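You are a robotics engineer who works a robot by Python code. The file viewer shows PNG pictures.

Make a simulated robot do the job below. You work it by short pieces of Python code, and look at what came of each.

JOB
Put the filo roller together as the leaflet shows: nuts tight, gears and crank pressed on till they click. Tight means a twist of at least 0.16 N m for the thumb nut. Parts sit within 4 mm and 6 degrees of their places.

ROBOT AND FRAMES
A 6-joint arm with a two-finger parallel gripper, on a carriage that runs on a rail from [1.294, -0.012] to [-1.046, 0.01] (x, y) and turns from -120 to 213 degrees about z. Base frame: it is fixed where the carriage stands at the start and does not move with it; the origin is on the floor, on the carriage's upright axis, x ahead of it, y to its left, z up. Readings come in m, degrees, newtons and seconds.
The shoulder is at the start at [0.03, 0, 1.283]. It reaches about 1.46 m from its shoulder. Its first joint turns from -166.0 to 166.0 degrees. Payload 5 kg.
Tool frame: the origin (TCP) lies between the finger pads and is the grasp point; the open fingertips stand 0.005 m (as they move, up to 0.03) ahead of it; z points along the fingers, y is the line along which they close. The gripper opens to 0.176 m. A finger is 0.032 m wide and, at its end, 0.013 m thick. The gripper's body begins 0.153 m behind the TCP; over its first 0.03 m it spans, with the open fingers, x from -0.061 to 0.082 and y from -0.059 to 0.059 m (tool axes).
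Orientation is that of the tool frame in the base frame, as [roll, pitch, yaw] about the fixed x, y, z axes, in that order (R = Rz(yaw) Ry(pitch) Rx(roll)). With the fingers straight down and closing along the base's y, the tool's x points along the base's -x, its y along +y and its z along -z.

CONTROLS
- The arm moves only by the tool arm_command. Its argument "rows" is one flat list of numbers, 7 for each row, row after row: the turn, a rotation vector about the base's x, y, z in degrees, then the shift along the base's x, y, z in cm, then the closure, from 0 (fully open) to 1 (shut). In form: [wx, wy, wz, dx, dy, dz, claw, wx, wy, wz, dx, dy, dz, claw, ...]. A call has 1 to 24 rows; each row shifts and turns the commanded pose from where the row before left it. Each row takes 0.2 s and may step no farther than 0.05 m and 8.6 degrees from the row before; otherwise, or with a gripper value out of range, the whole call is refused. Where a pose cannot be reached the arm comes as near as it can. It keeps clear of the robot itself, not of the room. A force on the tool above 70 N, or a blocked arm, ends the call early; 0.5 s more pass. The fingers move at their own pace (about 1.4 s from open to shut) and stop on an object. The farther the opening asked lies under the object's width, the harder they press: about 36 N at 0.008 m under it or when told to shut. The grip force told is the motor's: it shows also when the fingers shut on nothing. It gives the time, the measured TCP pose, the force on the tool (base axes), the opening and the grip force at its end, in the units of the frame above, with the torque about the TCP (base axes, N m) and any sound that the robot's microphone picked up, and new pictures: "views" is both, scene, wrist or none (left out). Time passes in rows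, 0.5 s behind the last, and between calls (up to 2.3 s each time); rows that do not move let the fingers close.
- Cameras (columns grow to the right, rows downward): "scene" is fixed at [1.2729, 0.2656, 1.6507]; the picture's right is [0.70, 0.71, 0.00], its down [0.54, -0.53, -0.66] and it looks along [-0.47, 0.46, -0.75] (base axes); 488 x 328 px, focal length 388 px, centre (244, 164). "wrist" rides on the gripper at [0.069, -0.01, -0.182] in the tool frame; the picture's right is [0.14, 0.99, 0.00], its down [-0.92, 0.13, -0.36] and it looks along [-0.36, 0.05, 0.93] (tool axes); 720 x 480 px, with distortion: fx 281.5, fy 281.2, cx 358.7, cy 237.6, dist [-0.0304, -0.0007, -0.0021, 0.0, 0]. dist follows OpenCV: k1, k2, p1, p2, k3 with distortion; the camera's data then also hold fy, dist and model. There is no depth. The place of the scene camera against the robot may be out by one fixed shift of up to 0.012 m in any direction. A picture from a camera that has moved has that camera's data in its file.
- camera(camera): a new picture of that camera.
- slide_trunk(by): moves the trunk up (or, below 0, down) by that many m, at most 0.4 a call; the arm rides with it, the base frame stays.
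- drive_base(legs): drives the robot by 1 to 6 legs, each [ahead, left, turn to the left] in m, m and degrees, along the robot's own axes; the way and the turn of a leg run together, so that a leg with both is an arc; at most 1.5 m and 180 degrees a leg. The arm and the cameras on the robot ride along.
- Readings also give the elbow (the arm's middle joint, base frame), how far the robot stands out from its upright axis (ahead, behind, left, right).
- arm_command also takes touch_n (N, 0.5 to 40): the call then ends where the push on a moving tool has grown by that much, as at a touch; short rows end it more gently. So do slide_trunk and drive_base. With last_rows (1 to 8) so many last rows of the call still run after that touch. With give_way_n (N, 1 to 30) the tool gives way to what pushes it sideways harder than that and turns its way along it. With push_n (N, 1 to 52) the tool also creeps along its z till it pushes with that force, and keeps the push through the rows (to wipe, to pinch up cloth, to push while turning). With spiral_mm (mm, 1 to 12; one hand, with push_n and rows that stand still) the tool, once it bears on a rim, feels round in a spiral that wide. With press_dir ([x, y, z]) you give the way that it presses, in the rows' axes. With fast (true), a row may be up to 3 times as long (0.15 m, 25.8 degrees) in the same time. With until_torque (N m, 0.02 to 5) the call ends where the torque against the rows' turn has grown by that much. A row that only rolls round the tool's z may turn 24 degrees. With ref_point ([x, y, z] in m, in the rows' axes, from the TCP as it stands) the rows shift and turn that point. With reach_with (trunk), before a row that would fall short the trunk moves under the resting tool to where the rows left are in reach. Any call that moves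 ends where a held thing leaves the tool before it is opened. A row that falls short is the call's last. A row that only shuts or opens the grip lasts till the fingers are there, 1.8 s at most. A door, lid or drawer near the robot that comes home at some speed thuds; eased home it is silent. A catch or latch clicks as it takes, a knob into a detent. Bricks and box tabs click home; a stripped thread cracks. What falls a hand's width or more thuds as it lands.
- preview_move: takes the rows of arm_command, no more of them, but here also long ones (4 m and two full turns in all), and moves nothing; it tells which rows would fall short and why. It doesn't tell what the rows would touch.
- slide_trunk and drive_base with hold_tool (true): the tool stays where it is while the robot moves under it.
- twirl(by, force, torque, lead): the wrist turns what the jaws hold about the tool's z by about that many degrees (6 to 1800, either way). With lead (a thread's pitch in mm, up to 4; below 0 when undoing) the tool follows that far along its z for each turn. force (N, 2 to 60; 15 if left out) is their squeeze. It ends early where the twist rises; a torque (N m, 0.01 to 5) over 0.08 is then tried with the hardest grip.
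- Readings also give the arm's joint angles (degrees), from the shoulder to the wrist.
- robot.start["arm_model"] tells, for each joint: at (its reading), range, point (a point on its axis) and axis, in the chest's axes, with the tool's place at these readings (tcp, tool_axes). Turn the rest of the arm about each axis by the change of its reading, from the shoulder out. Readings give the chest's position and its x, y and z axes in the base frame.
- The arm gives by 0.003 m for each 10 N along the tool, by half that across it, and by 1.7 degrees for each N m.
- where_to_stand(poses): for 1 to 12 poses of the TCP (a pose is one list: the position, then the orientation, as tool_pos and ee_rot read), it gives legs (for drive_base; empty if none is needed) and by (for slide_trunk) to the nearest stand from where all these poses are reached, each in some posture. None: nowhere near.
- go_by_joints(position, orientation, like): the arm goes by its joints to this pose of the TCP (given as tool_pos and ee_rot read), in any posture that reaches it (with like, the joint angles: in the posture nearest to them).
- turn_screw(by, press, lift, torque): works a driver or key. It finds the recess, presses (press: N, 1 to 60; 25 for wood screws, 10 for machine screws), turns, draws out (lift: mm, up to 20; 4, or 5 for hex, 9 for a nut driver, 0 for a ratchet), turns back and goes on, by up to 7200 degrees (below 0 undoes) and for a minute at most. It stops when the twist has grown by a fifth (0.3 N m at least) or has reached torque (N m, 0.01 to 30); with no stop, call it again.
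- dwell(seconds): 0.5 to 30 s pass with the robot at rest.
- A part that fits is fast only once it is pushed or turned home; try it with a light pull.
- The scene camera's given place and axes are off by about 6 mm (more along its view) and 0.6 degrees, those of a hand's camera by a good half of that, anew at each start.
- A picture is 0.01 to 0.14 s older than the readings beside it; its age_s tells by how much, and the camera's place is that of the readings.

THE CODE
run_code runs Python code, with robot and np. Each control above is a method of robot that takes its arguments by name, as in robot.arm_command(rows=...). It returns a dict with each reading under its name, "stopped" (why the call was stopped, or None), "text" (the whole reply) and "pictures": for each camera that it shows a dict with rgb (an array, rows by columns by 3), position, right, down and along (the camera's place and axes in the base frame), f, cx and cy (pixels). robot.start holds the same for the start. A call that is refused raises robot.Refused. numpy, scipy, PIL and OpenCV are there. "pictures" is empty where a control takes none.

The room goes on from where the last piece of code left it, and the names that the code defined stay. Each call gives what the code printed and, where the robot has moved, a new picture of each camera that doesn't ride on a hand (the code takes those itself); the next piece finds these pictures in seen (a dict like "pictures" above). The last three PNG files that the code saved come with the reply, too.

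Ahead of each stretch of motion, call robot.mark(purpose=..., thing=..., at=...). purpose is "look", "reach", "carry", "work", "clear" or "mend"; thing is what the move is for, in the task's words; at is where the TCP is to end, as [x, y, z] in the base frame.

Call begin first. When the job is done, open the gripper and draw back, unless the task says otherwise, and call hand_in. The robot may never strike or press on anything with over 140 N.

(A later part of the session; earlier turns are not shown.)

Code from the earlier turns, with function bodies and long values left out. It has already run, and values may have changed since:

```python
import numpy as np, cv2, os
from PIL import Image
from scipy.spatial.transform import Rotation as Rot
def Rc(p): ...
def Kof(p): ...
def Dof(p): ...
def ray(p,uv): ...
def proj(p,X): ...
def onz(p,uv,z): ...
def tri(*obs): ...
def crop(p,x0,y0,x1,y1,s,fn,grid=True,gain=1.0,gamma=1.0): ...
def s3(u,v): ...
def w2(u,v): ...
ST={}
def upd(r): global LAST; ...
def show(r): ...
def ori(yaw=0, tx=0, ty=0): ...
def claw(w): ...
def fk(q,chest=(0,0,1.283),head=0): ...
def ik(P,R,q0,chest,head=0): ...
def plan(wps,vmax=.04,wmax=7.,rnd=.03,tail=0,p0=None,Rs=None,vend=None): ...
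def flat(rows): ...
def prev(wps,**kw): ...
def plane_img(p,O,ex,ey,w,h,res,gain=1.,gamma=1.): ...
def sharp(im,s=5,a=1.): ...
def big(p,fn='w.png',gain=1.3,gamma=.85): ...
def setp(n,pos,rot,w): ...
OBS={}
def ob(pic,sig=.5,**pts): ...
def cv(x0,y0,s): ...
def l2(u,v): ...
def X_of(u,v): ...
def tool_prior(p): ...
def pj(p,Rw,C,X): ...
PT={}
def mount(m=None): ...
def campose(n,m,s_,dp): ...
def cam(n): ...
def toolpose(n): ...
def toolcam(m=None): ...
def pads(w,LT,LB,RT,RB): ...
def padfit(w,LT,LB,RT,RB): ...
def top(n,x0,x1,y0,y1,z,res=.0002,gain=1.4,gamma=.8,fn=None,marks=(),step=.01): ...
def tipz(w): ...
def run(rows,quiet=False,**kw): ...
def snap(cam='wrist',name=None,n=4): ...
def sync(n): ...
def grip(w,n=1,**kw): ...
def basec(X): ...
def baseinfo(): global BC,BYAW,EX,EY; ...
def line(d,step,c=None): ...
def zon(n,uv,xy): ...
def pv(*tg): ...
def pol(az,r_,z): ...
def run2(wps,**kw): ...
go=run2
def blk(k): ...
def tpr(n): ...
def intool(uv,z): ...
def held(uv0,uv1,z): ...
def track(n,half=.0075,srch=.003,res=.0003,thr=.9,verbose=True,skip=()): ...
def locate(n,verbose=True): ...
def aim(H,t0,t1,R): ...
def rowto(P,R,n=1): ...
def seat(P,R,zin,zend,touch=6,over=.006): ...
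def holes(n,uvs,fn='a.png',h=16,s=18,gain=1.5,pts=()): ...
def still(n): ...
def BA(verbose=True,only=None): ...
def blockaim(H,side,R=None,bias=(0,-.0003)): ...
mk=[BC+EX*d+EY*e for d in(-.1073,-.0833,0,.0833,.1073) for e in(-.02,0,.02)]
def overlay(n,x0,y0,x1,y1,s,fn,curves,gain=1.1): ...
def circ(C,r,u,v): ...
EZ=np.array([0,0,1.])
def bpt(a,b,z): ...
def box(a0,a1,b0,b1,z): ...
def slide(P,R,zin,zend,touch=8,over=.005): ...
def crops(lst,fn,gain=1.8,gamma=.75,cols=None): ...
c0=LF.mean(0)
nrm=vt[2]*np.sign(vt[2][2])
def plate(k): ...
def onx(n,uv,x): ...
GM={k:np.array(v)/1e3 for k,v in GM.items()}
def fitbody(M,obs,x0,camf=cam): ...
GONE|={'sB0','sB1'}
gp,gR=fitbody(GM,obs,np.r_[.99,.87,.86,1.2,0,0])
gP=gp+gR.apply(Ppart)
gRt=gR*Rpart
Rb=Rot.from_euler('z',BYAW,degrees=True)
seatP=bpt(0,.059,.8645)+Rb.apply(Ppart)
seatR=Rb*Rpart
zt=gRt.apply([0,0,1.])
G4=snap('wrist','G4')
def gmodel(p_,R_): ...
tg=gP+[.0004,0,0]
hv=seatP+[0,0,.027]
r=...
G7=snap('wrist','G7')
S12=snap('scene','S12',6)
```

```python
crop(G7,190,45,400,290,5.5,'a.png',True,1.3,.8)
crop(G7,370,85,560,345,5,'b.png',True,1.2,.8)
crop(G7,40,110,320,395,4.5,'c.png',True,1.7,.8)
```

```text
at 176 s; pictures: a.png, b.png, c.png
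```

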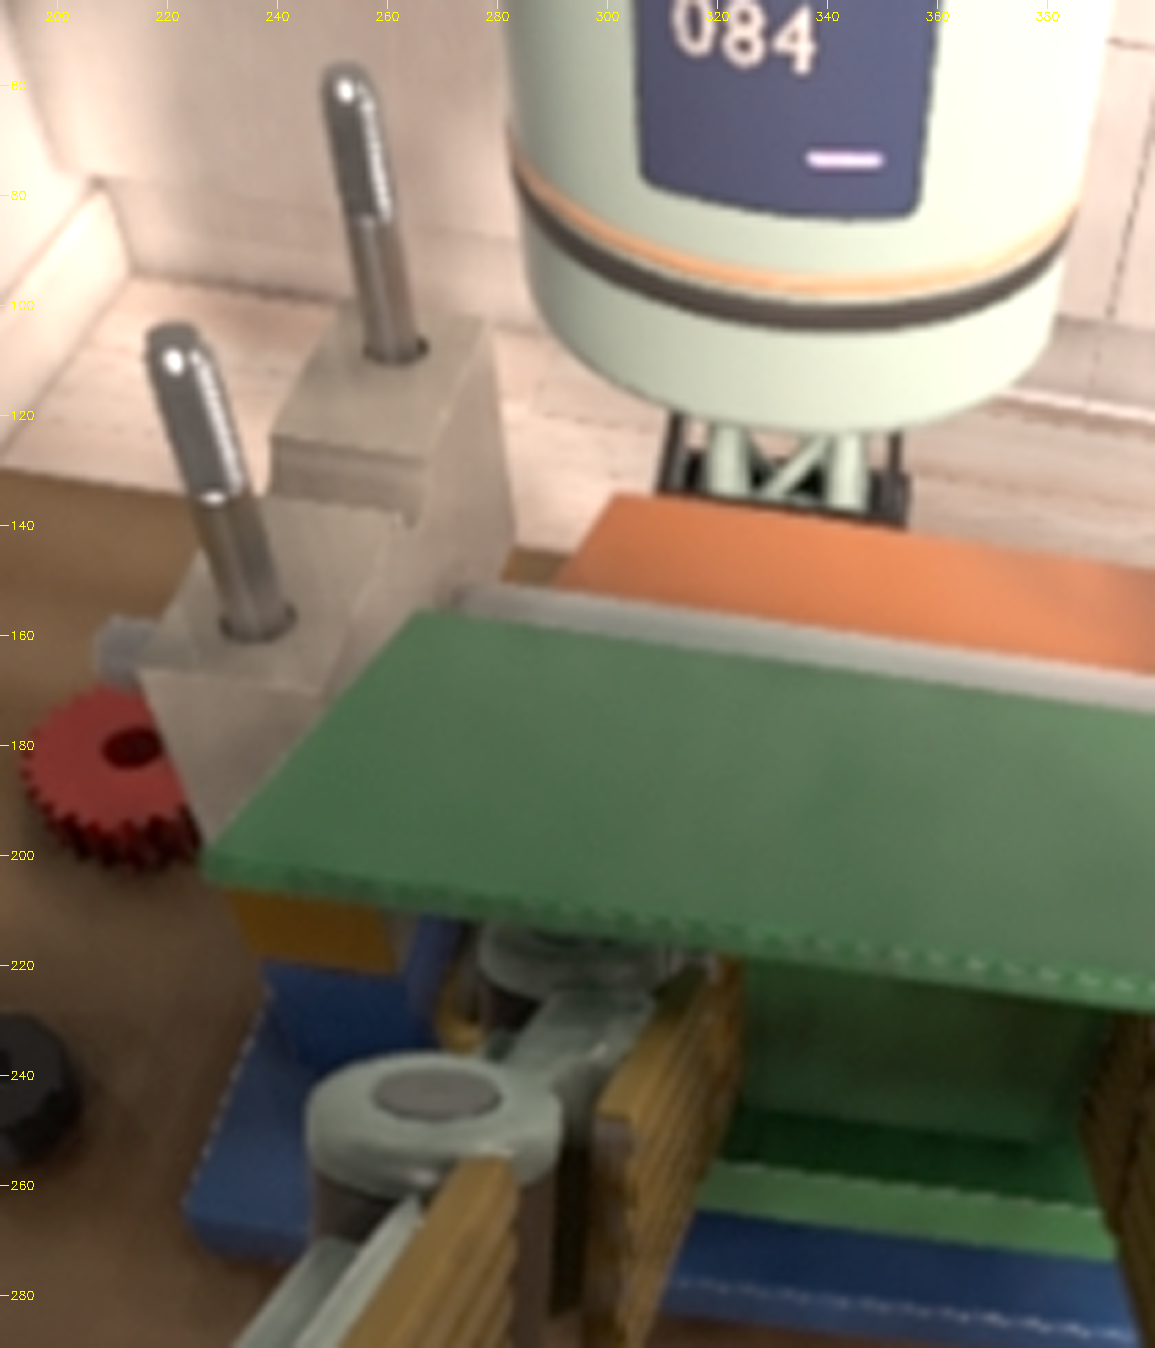

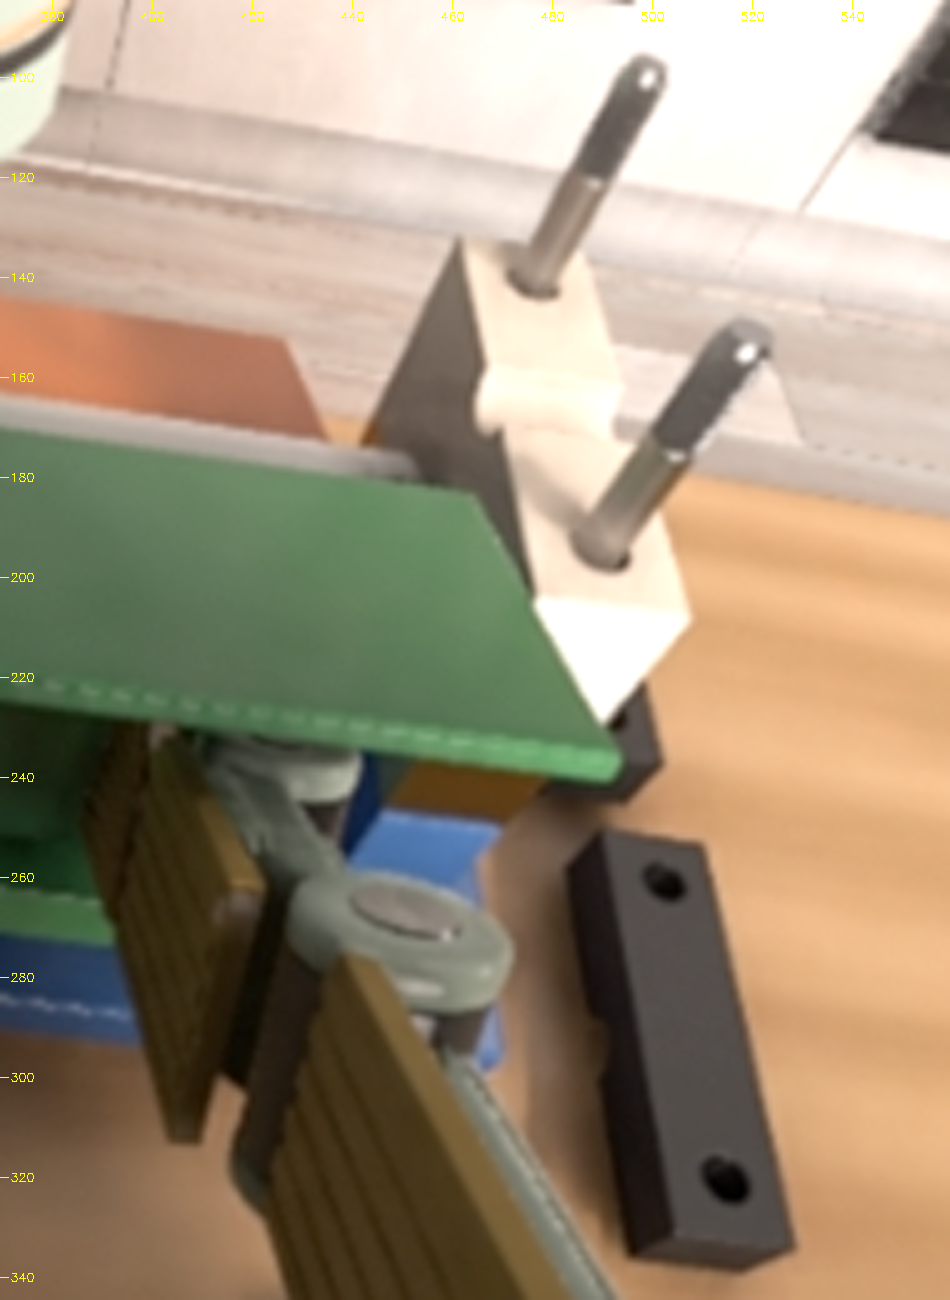

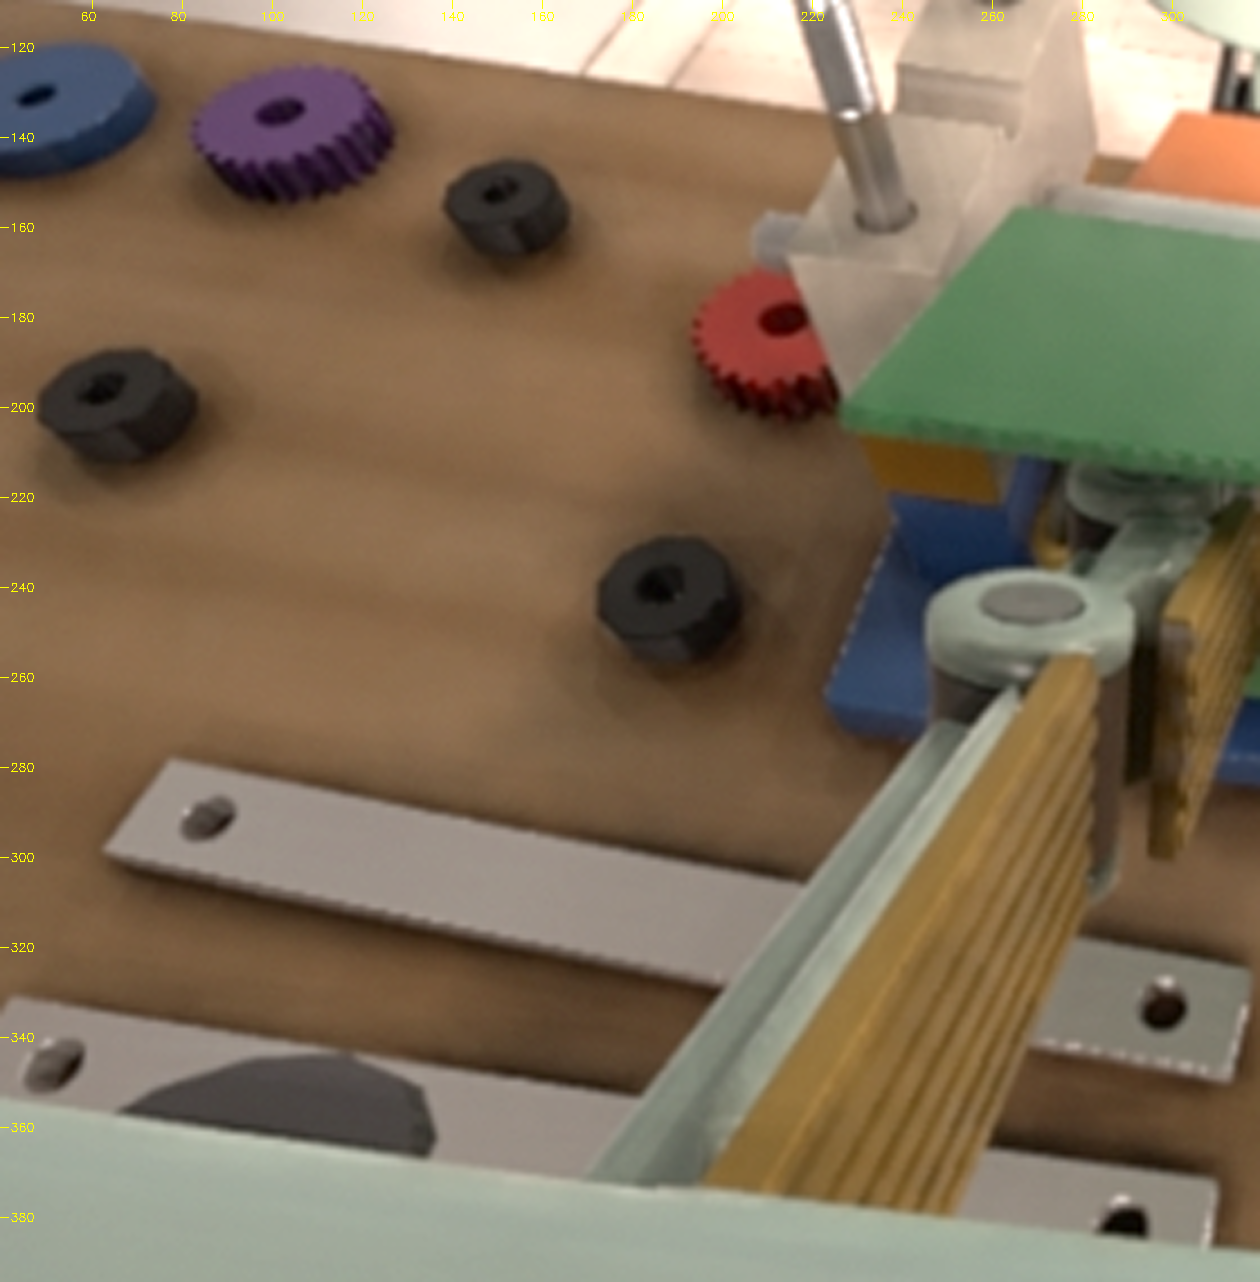

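```python
for (n,k) in list(OBS):
    if n in('G3','G4','G5','G6','G7') and k in('sA0','sA1'): OBS[(n,'t'+k[1:])]=OBS.pop((n,k))
GONE|={'sA0','sA1'}
a=cv(190,45,5.5);b=cv(370,85,5);c=cv(40,110,4.5)
ob('G7',.5,tipFR=a(343,69),tipBR=a(169,332),tipFL=b(650,61),tipBL=b(752,327),cB0=b(664,882),cB1=b(726,1180),red=a(133,747),baseBR=a(183,1214),purple=c(280,112),nutB=c(499,190),nutA=c(660,582),nutC=c(100,389),tA1=c(207,817),tA0=c(1163,1006),tB1=c(54,1063))
ob('Wh8',.6,nutC=w2(333,391));ob('B11',.6,nutC=w2(276,413));ob('O3',.6,nutC=w2(104,519));ob('S0',.8,nutC=s3(906,734))
ob('G4',.6,tB0=w2(1133,389),nutA=w2(973,67));ob('G3',.6,tB0=w2(1057,212));ob('S12',.6,tB0=cv(160,80,9)(906,648))
BA();baseinfo();locate('G7')
for k in('tA0','tA1','sA0','sA1','tB0','nutA','nutB','nutC','nutD','red','purple','crank'): print(k,(PT[k]*1e3).round(1))
s=cv(160,80,9)
obs=[('G7','FR',a(415,614)),('G7','BR',a(203,851)),('G7','FL',b(476,493)),('G7','BL',b(622,750))]+[('S12',k,s(*uv)) for k,uv in dict(FL=(297,429),BL=(461,263),BR=(833,546),FR=(659,721)).items()]
gp2,gR2=fitbody(GM,obs,np.r_[.748,.69,.89,0,0,0]);print((gp2*1e3).round(1),gR2.as_euler('xyz',degrees=True).round(2))
p5,R5_=toolpose('G5');p7,R7=toolpose('G7');gp3=p7+R7.apply(R5_.inv().apply(gp-p5));gR3=R7*R5_.inv()*gR;print('from grasp',(gp3*1e3).round(1),gR3.as_euler('xyz',degrees=True).round(2),'target',bpt(0,.059,.8645))
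overlay('G7',215,140,505,290,5,'a.png',gmodel(gp2,gR2),gain=1.6);overlay('G7',215,140,505,290,5,'b.png',gmodel(gp3,gR3),gain=1.6)
```

```text
mount mm [ 4.5  1.4 -5.5] deg [ 0.24 -0.01  0.07]
O3 [('baseFR', 1.9)]
O4 [('baseFR', 1.5)]
O5 [('baseFR', 1.6)]
S0 [('tipFL', 1.5)]
S8 [('gfFR', 1.4)]
W0 [('footFL', 1.3)]
base [ 748.5  629.2 1000.9] yaw 0.4 pitch 190.29528711757882 63.82295898648184
G7 marks {'cB0': 0.2, 'cB1': 0.2, 'tA0': 0.2, 'tA1': 0.3, 'tipFR': 0.4, 'tipBR': 0.3, 'tipFL': 0.2, 'tipBL': 0.3, 'red': 0.4, 'baseBR': 0.8, 'purple': 0.1, 'nutB': 0.3, 'nutA': 0.6, 'nutC': 0.4} dp [ 0.2  1.3 -1. ]
G7 tool [747.7 704.2 939.6] [ 90.83 -55.11  -0.58]
tA0 [785.4 754.1 857.2]
tA1 [975.2 743.8 857. ]
sA0 [785.7 753.6 856.3]
sA1 [975.4 743.7 856.3]
tB0 [783.8 792.9 856.1]
nutA [908.4 682.3 864.4]
nutB [998.8 572.4 864.5]
nutC [1052.2  652.6  864.2]
nutD [1105.7  827.7  864.3]
red [913.7 600.7 862.5]
purple [1072.4  552.1  861.9]
crank [1046.2  821.3  863.8]
res [0.8 1.1 0.4 0.7 0.7 0.3 0.1 1.3]
[747.  690.7 891.3] [ 0.27  1.13 -0.13]
from grasp [747.4 690.3 890.8] [-0.04  0.42  0.47] target [0.7481127  0.68821402 0.8645    ]
at 176 s; pictures: a.png, b.png
```

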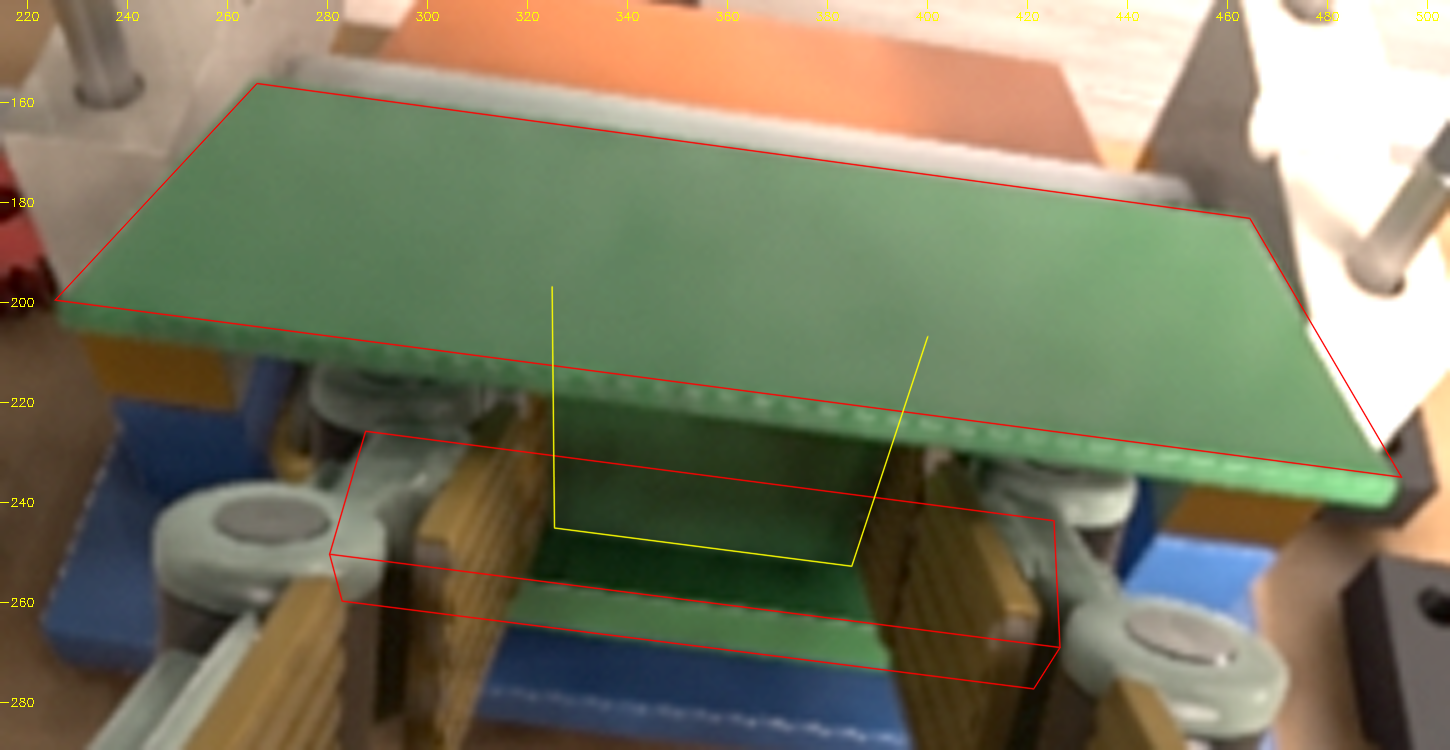

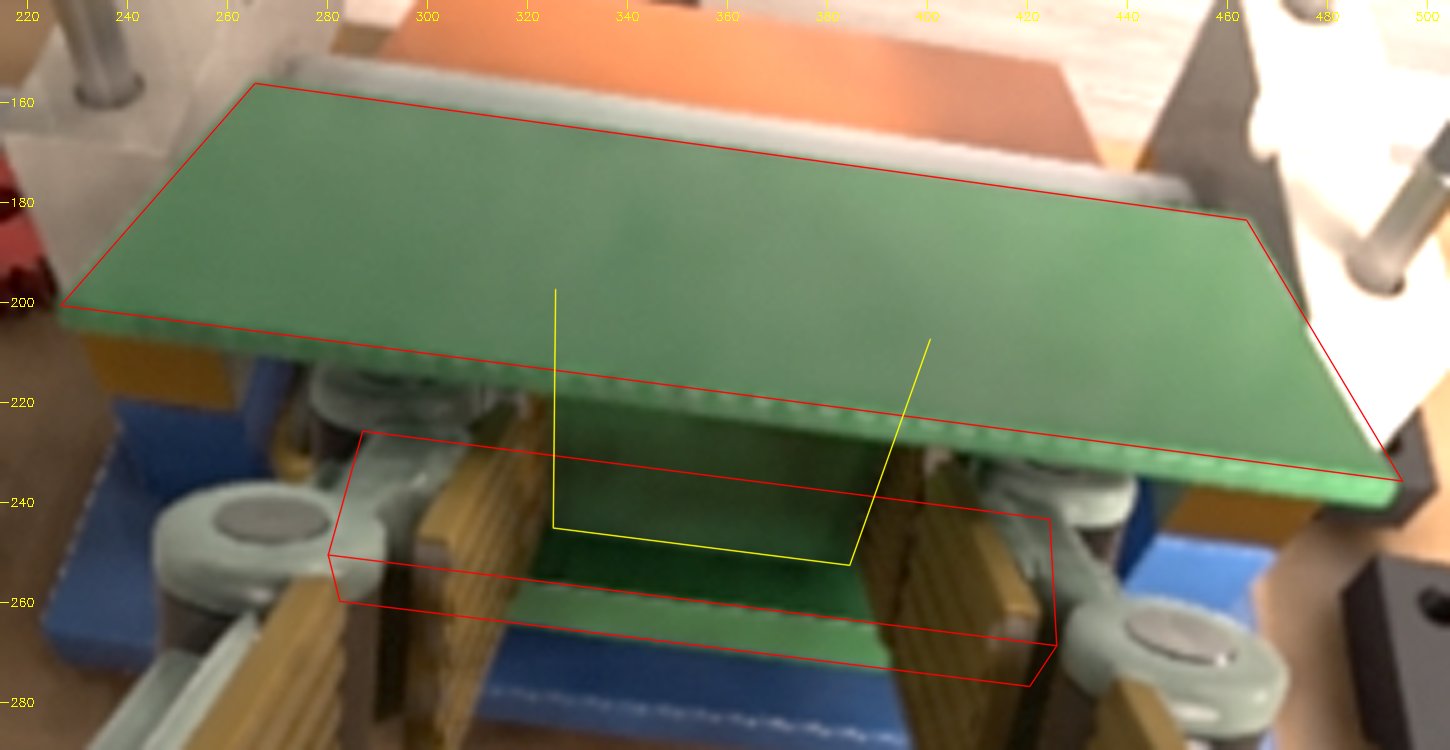

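```python
sync('G7')
dR=Rot.from_euler('yz',[-.6,.1],degrees=True);foot=np.array([.7472,.6904,.891])
Pn=bpt(0,.059,.883)+dR.apply(ST['p']-foot)
rows=rowto(Pn,dR*ST['R'],3)+line([0,0,-.023],.002)
r=run(rows,touch_n=6)
G8=snap('wrist','G8');track('G8')
p8,R8=toolpose('G8');print('foot',((p8+R8.apply(R7.inv().apply(foot-p7)))*1e3).round(1))
crops([(n,215,130,505,300,2.6) for n in('G7','G8')],'a.png',gain=1.5,gamma=.8)
```

```text
t 179.6 stop stopped in row 14: the force on the tool changed by as much as was asked; the commanded pose now lies on the row's line, as far along as the tool got pos [0.7471, 0.7013, 0.9179] rot [-179.1, -55.2, -90.1] F [-1.0, 0.1, 0.7] T [0.0, 0.07, -0.01] w 0.0499 g 21.0 J [-3.0, 62.5, 0.0, 73.2, 4.7, 99.1, 4.6]
   | joints allow a turn about the tool's z of: [160.0, -170.0]
   | stopped in row 14: the force on the tool changed by as much as was asked; the commanded pose now lies on the row's line, as far along as the tool got
   reading-plan mm [-1.  -0.7  9.3] deg [-0.09 -0.01  0.06] est [747.1 701.3 917.9]
G8 marks {'baseBR': 1.1, 'nutA': 0.7, 'nutB': 0.9, 'red': 1.4, 'cB0': 0.3, 'cB1': 0.6, 'nutC': 1.0, 'tA0': 0.1, 'tA1': 0.2} dp [-0.1  0.6 -1.2]
G8 tool [747.1 702.2 916.3] [ 91.05 -55.11  -1.36]
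foot [747.1 688.4 867.7]
at 180 s; pictures: scene, a.png
```

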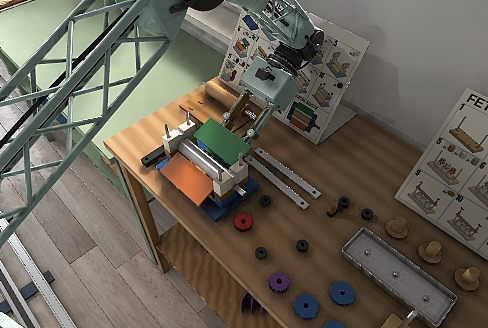

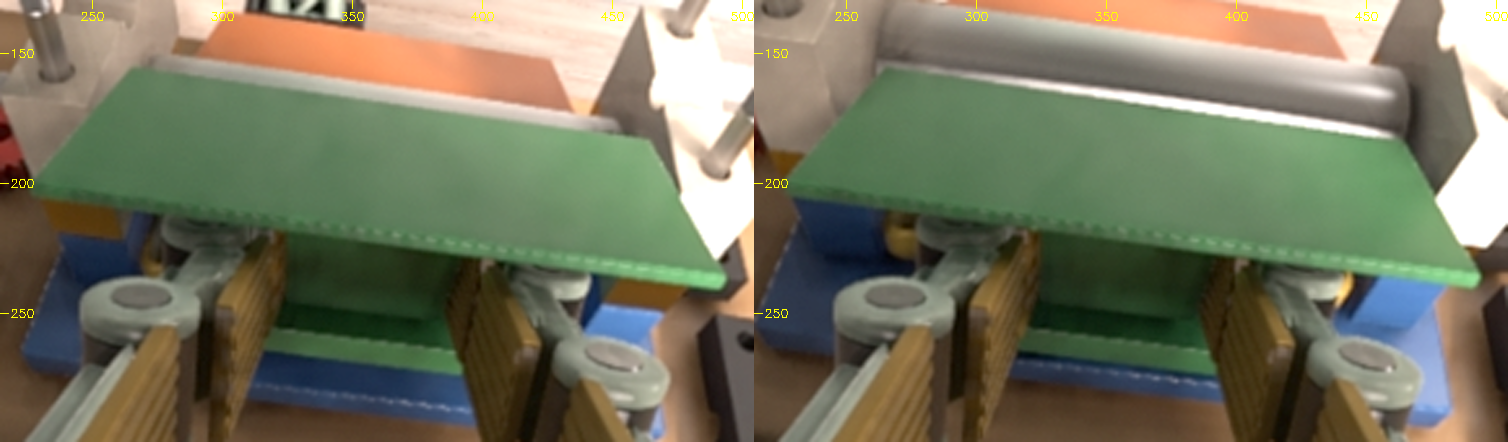

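```python
sync('G8')
r=run(line([0,0,-.002],.002),quiet=True)
robot.mark(purpose='clear',thing='green table',at=[.748,.78,1.02])
grip(.060,quiet=True)
def tipwp(y,z,a_):
    R_=Rb*ori(90,-(90-a_));return (bpt(0,.059+y,.8653+z)-R_.apply([0,0,tipz(.06)]),R_,None)
wps=[tipwp(.014,.038,42),tipwp(.048,.054,62),tipwp(.075,.10,80)]
rows=plan(wps+[([.62,.85,1.02],ori(20),claw(.052)),([.573,.8625,.955],ori(.3),None)],vmax=.03,wmax=7,rnd=.015,vend=.2)
p=ST['p'].copy();R_=ST['R']
for r_ in rows[:9]:
    p=p+np.array(r_[3:6])/100;R_=Rot.from_rotvec(np.radians(r_[:3]))*R_;z_=R_.apply([0,0,1.]);x_=R_.apply([1.,0,0]);E=bpt(0,.059+.0313,.8653+.0895)
    print('edge gap %.1f along %.0f wrist-leaflet %.0f'%(np.dot(E-p,x_)*1e3-18.5,np.dot(E-p,z_)*1e3,np.dot(p-z_*.333-c0,nrm)*1e3))
print(len(rows),robot.preview_move(rows=flat(rows[:24]))['text'])
```

```text
edge gap 3.4 along -29 wrist-leaflet 94
edge gap 6.1 along -19 wrist-leaflet 115
edge gap 7.6 along -8 wrist-leaflet 146
edge gap 9.5 along 1 wrist-leaflet 182
edge gap 11.7 along 12 wrist-leaflet 219
edge gap 13.5 along 25 wrist-leaflet 260
edge gap 18.5 along 39 wrist-leaflet 301
edge gap 26.0 along 48 wrist-leaflet 322
edge gap 30.7 along 52 wrist-leaflet 322
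23 every row is in reach
at 181 s; pictures: scene
```

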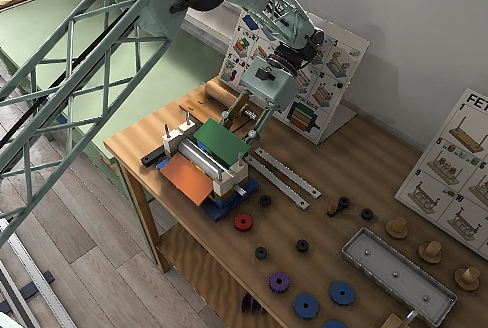

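```python
robot.mark(purpose='reach',thing='wooden roller',at=[.573,.8625,.955])
r=run(rows)
R6=snap('wrist','R6');track('R6');big(R6,gain=1.1)
top('R6',.45,.73,.82,.90,.8775,res=.0002,fn='a.png',gain=1.1,gamma=.9)
S13=snap('scene','S13',6)
overlay('S13',160,100,280,210,10,'b.png',gmodel(bpt(0,.059,.8653),Rb),gain=1.2)
```

```text
t 186.3 stop None pos [0.5729, 0.8618, 0.9532] rot [-179.7, 0.2, -179.4] F [-0.6, 0.2, -0.2] T [0.0, 0.03, -0.01] w 0.0521 g 0.1 J [-14.9, 46.9, 0.0, 84.8, -0.2, 48.7, 108.0]
   | joints allow a turn about the tool's z of: [60.0, -280.0]
   reading-plan mm [-0.1 -0.7 -1.8] deg [-0.3 -0.2  0.3] est [573.  862.3 954.6]
R6 marks {'cA0': 0.3, 'cA1': 0.4, 'cB0': 0.1, 'cB1': 0.1, 'tB0': 0.8} dp [ 0.1  0.3 -0.4]
R6 tool [573.3 862.7 953.7] [ 0.5  -0.11 -0.15]
at 186 s; pictures: scene, w.png, a.png, b.png
```

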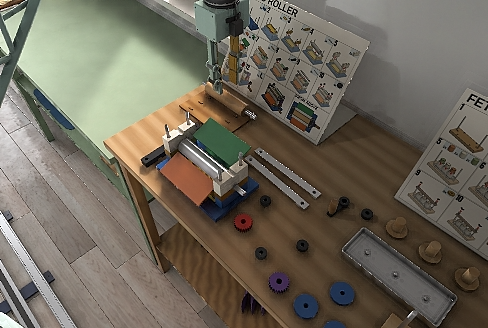

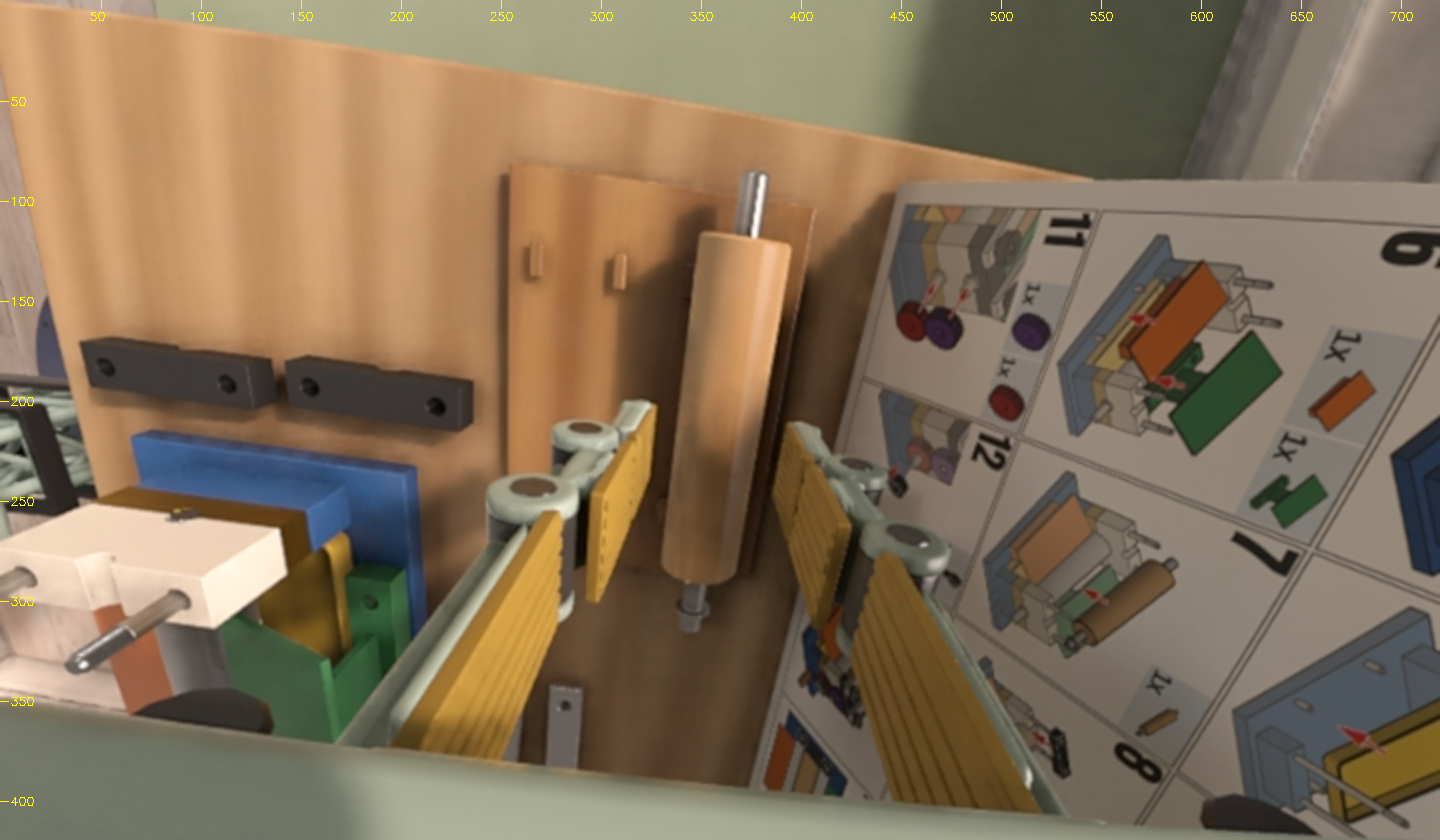

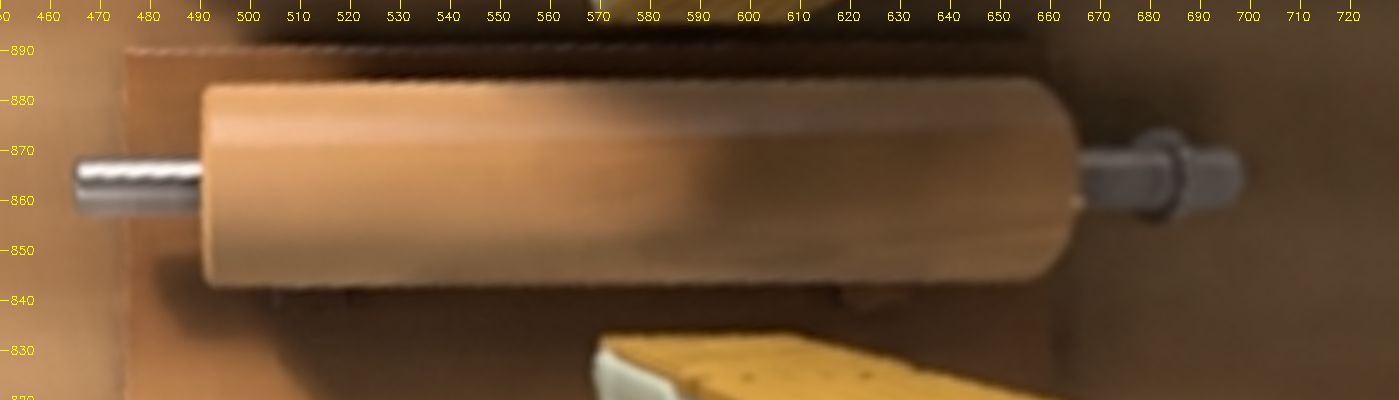

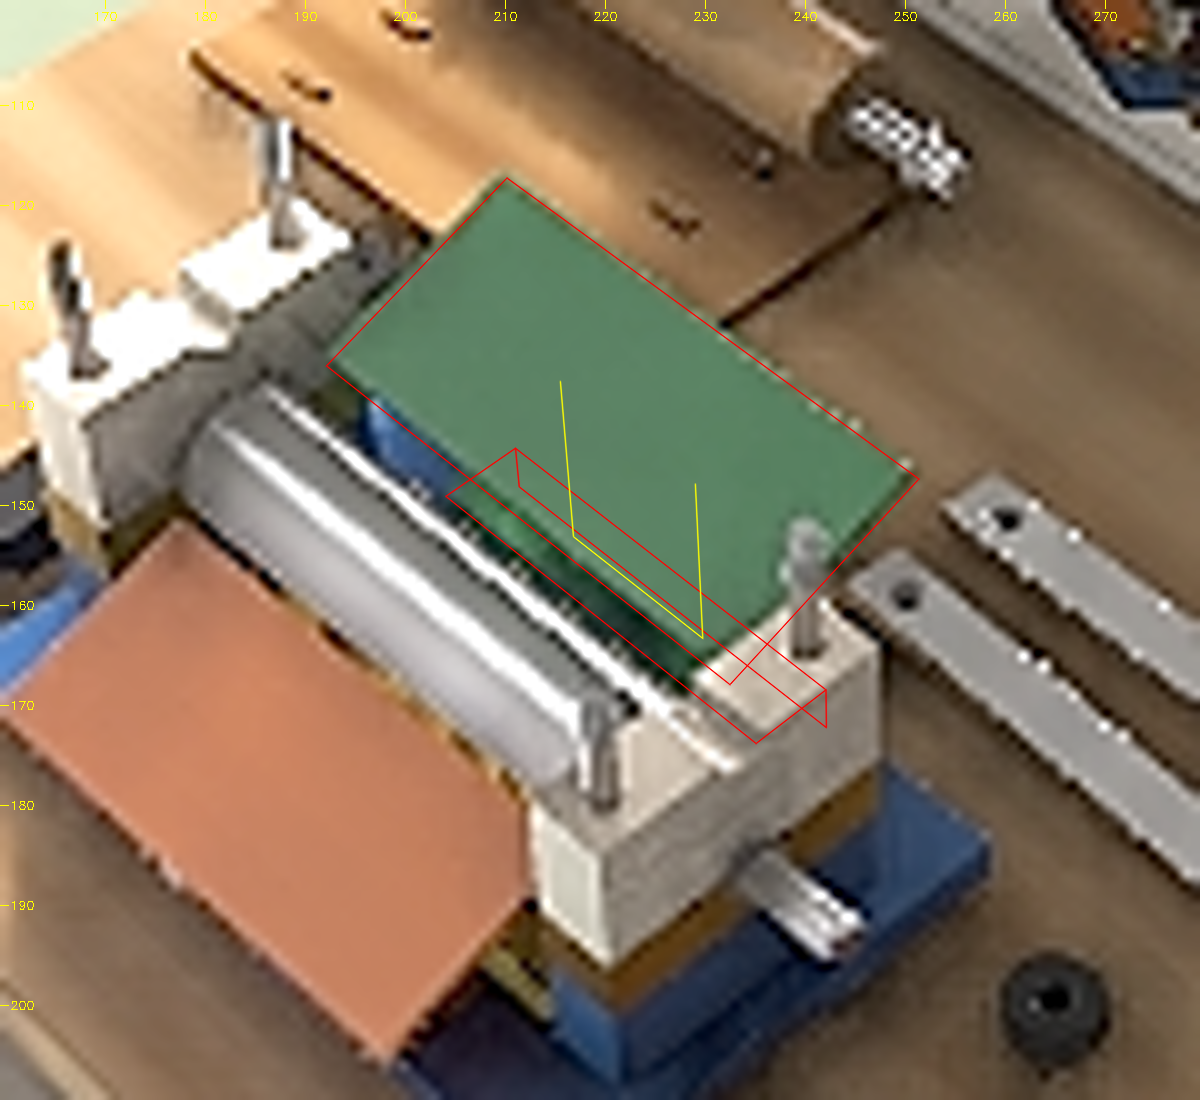

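```python
sync('R6')
g=np.array([.5735,.8636,.8972])
robot.mark(purpose='reach',thing='wooden roller',at=list(g))
r=go([(g+[0,0,.035],ori(.45),claw(.049)),(g,None,None)],vmax=.025,vend=.2)
r=grip(.025)
R7=snap('wrist','R7');track('R7')
assert .036<r['width']<.043
tgt=BC+EX*.0015;tgt[2]=1.012
robot.mark(purpose='carry',thing='wooden roller',at=list(tgt))
r=go([([.576,.855,.99],None,None),([.67,.775,1.07],None,None),([tgt[0],tgt[1]+.01,1.07],ori(BYAW),None),([tgt[0],tgt[1],1.04],None,None),(tgt,None,None)],vmax=.032,rnd=.025,vend=.2)
R8=snap('wrist','R8');track('R8')
zt=toolpose('R8')[0][2]-(toolpose('R7')[0][2]-.8772)
A=top('R8',.625,.905,.58,.68,zt,res=.0002,gain=1.1,gamma=.8,marks=mk)
B=top('R8',.625,.905,.58,.68,.9603,res=.0002,gain=1.0,gamma=1,marks=mk)
Image.fromarray(np.vstack([A,B])).save('a.png');print(zt)
```

```text
t 187.8 stop None pos [0.5732, 0.8605, 0.896] rot [-179.8, 0.2, -179.8] F [-0.4, -0.6, 0.9] T [0.02, 0.02, -0.02] w 0.0486 g 0.1 J [-14.8, 50.0, 0.0, 86.0, -0.2, 44.2, 108.2]
   | joints allow a turn about the tool's z of: [60.0, -280.0]
   reading-plan mm [-0.3 -3.1 -1.2] deg [-0.2  -0.2  -0.25] est [573.2 860.5 896. ]
t 188.3 stop None pos [0.5733, 0.8607, 0.8961] rot [-179.8, 0.2, -179.8] F [0.4, -0.2, 0.7] T [-0.01, -0.05, -0.01] w 0.0388 g 35.7 J [-14.8, 50.0, 0.0, 86.1, -0.2, 44.1, 108.2]
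   | mean force: [0.04, 0.15, 0.07]
   | joints allow a turn about the tool's z of: [60.0, -280.0]
   reading-plan mm [0.1 0.2 0.1] deg [0. 0. 0.] est [573.2 860.6 896. ]
R7 marks {'cA1': 0.4, 'cB0': 0.1, 'cB1': 0.0} dp [ 0.4  0.3 -0.1]
R7 tool [574.3 862.4 896.1] [ 0.26 -0.11 -0.19]
t 192.3 stop None pos [0.7503, 0.6298, 1.0106] rot [-179.9, -0.1, -179.7] F [-0.1, 0.3, -2.8] T [0.01, -0.02, -0.01] w 0.0388 g 36.0 J [-5.9, 26.1, 0.0, 121.5, 0.2, 32.3, 98.9]
   | joints allow a turn about the tool's z of: [70.0, -270.0]
   reading-plan mm [ 0.3  0.6 -1.4] deg [-0.1  0.1 -0.1] est [ 750.1  629.4 1011.6]
R8 marks {'baseBL': 1.3, 'baseFL': 0.2, 'nutB': 0.8, 'tipBR': 0.2, 'cA0': 0.6, 'cA1': 0.4, 'cB0': 0.4, 'cB1': 0.3, 'tA1': 0.2, 'tB0': 0.7} dp [ 0.   0.9 -0.6]
R8 tool [ 750.4  630.4 1010.7] [ 0.33 -0.02  0.06]
0.9917945641679461
at 192 s; pictures: scene, a.png
```

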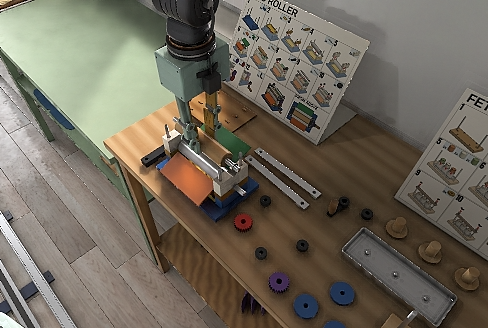

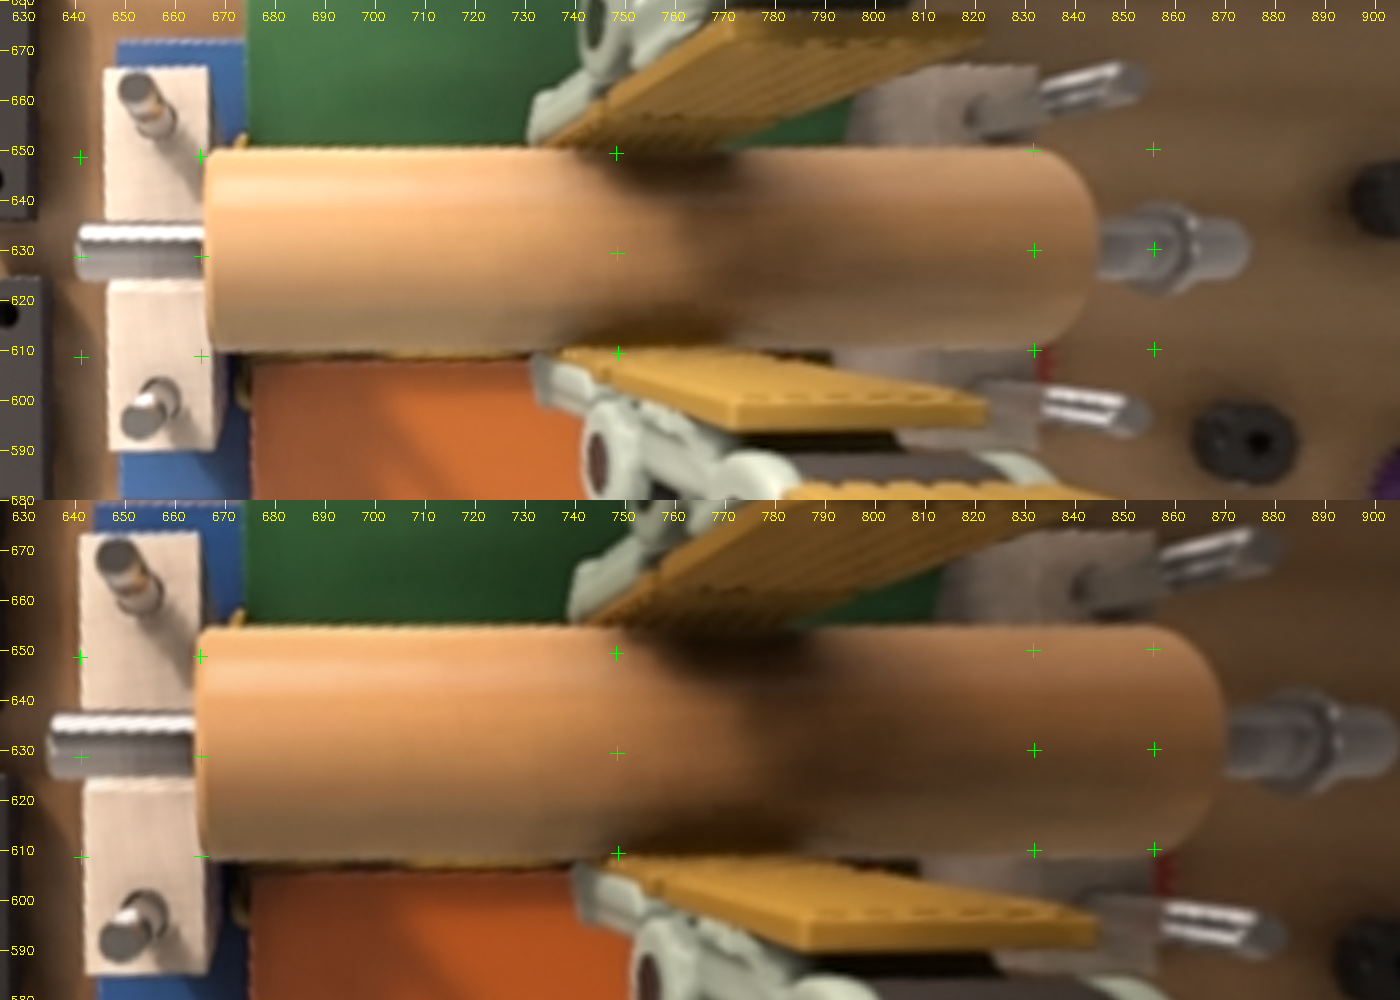

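```python
sync('R8')
P=ST['p']+[.0012,-.0005,0]
robot.mark(purpose='carry',thing='wooden roller',at=[P[0],P[1],.980])
rows=rowto([P[0],P[1],1.002],ST['R'],2)+line([0,0,-.017],.0043)+line([0,0,-.012],.002)
r=run(rows,touch_n=7)
R9=snap('wrist','R9');track('R9')
top('R9',.625,.905,.58,.68,.9603,res=.0002,gain=1.0,gamma=1,marks=mk,fn='a.png')
S14=snap('scene','S14',6);z=.9603
cur=[(circ(bpt(a_,0,z),r_,EY,EZ),(0,255,0)) for a_,r_ in((-.1065,.006),(-.081,.02),(.0817,.02),(.109,.009),(.122,.006))]+[(box(.0833,.1073,-.044,.044,z),(255,0,0))]
overlay('S14',160,110,260,200,12,'b.png',cur)
```

```text
t 195.1 stop stopped in row 12: the force on the tool changed by as much as was asked; the commanded pose now lies on the row's line, as far along as the tool got pos [0.7513, 0.6305, 0.9803] rot [180.0, 0.1, -179.6] F [-0.9, -0.1, -2.2] T [0.0, -0.04, 0.08] w 0.0388 g 36.1 J [-5.9, 28.5, 0.0, 122.6, -0.2, 29.0, 99.1]
   | joints allow a turn about the tool's z of: [70.0, -270.0]
   | stopped in row 12: the force on the tool changed by as much as was asked; the commanded pose now lies on the row's line, as far along as the tool got
   reading-plan mm [-0.3  0.6  7.3] deg [ 0.02 -0.16  0.07] est [751.3 630.5 980.3]
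R9 marks {'baseFL': 0.2, 'nutB': 0.1, 'tipBR': 0.3, 'tipFR': 0.3, 'cA0': 0.3, 'cA1': 0.2, 'cB0': 0.3, 'cB1': 0.2, 'tA1': 0.9, 'tB0': 0.7} dp [ 0.5  0.2 -0.1]
R9 tool [752.1 630.9 980. ] [ 0.44 -0.   -0.09]
at 195 s; pictures: scene, a.png, b.png
```

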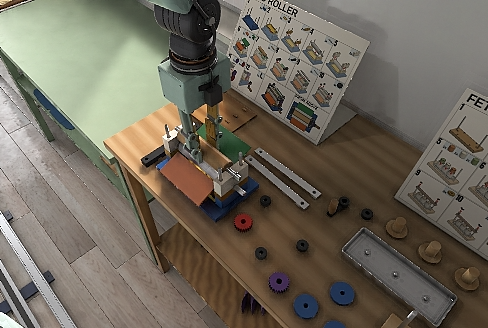

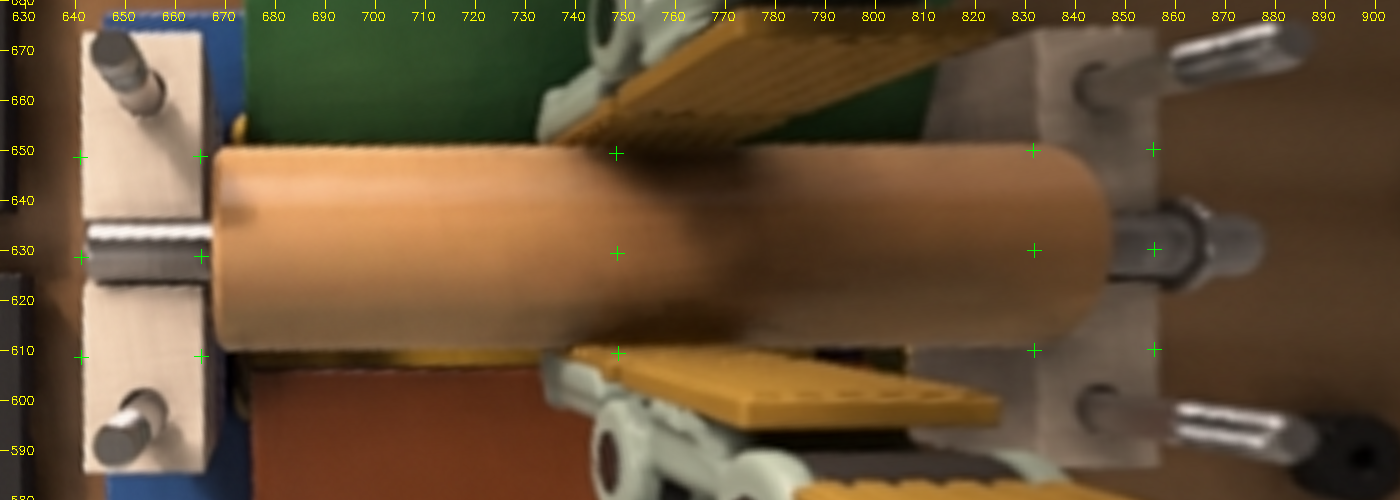

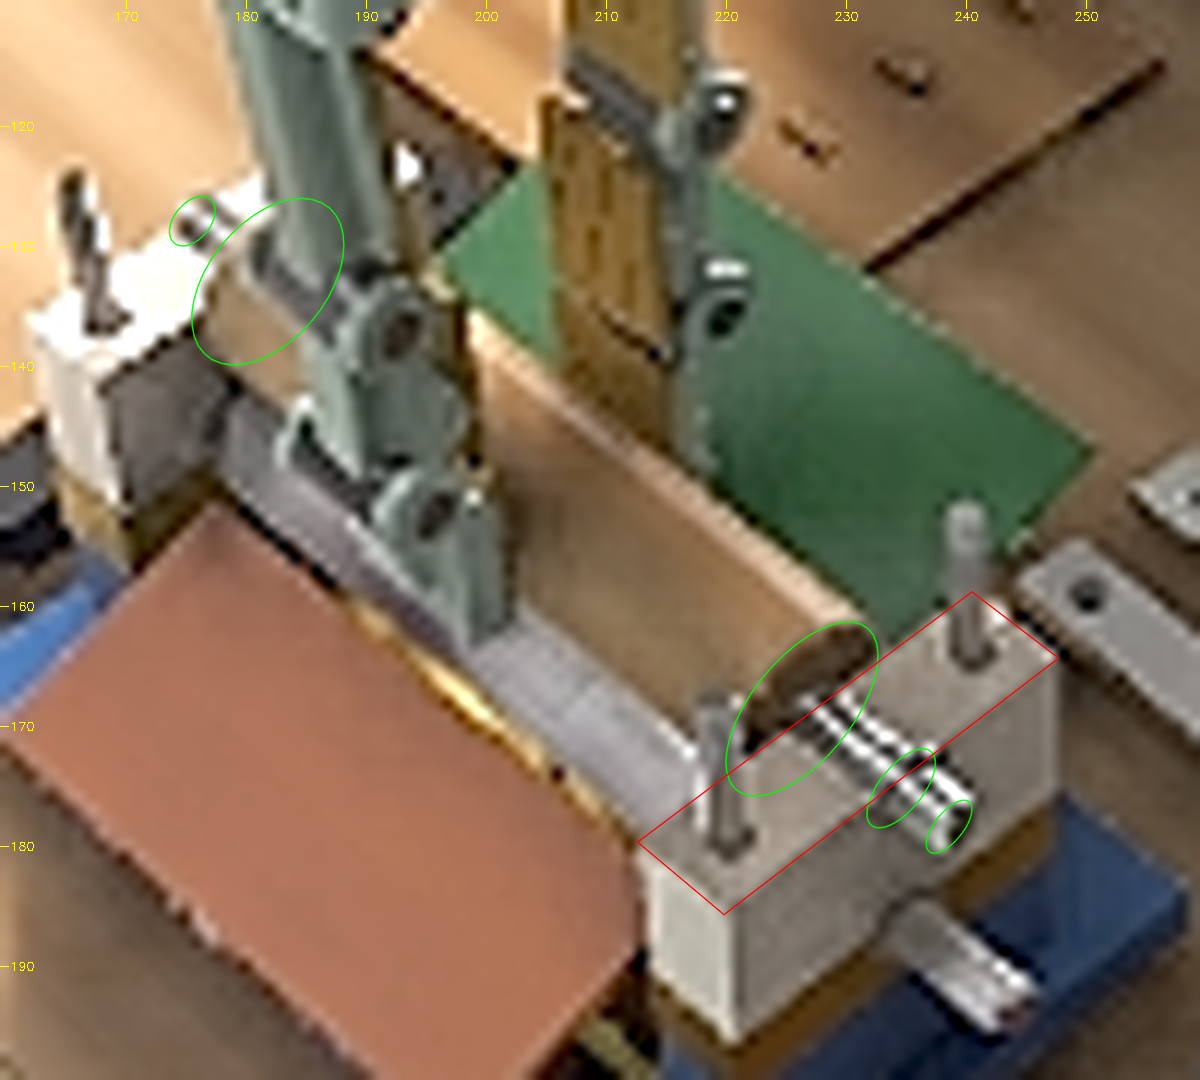

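```python
BA(False);baseinfo()
cA,yA,_=blk('cA');cB,yB,_=blk('cB');print(cA,yA,cB,yB)
sync('R9')
robot.mark(purpose='clear',thing='wooden roller',at=[.752,.63,1.05])
grip(.050,quiet=True)
hv=np.array([cA[0],cA[1],.912])
robot.mark(purpose='reach',thing='black cap',at=list(hv))
r=go([([.752,.63,1.07],None,None),([.60,.588,1.06],ori(yA-90),claw(.093)),(hv+[0,0,.05],None,None),(hv,None,None)],vmax=.045,rnd=.035,vend=.18)
C1=snap('wrist','C1');track('C1');big(C1,gain=1.2)
A=top('C1',.55,.65,.52,.68,cA[2],res=.00015,gain=1.6,gamma=.8,fn='a.png',marks=[[ST['p'][0]+a_,toolpose('C1')[0][1]+b_] for a_ in(-.016,.016) for b_ in(-.0465,.0465,.0615)])
```

```text
mount mm [ 4.5  1.4 -5.7] deg [ 0.23 -0.01  0.06]
base [ 748.4  629.2 1001.2] yaw 0.41 pitch 190.30127622507644 63.80647840729566
[0.5944693  0.58270687 0.86674706] 90.29210299884068 [0.58978487 0.68981176 0.86665746] 89.45069838767452
t 198.6 stop None pos [0.5953, 0.583, 0.9114] rot [179.8, 0.0, -179.8] F [-0.2, 0.0, 0.2] T [0.04, 0.02, -0.01] w 0.0929 g 0.1 J [-21.2, 34.2, 0.0, 124.3, -0.2, 21.5, 114.6]
   | joints allow a turn about the tool's z of: [60.0, -280.0]
   reading-plan mm [ 0.8  0.3 -0.6] deg [ 0.2   0.   -0.09] est [594.7 582.8 911.8]
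C1 marks {'cA0': 0.4, 'cA1': 0.1, 'cB1': 0.5} dp [-0.2 -0.5 -0.3]
C1 tool [595.1 583.  911.5] [ 0.23  0.08 -0.01]
at 199 s; pictures: scene, w.png, a.png
```

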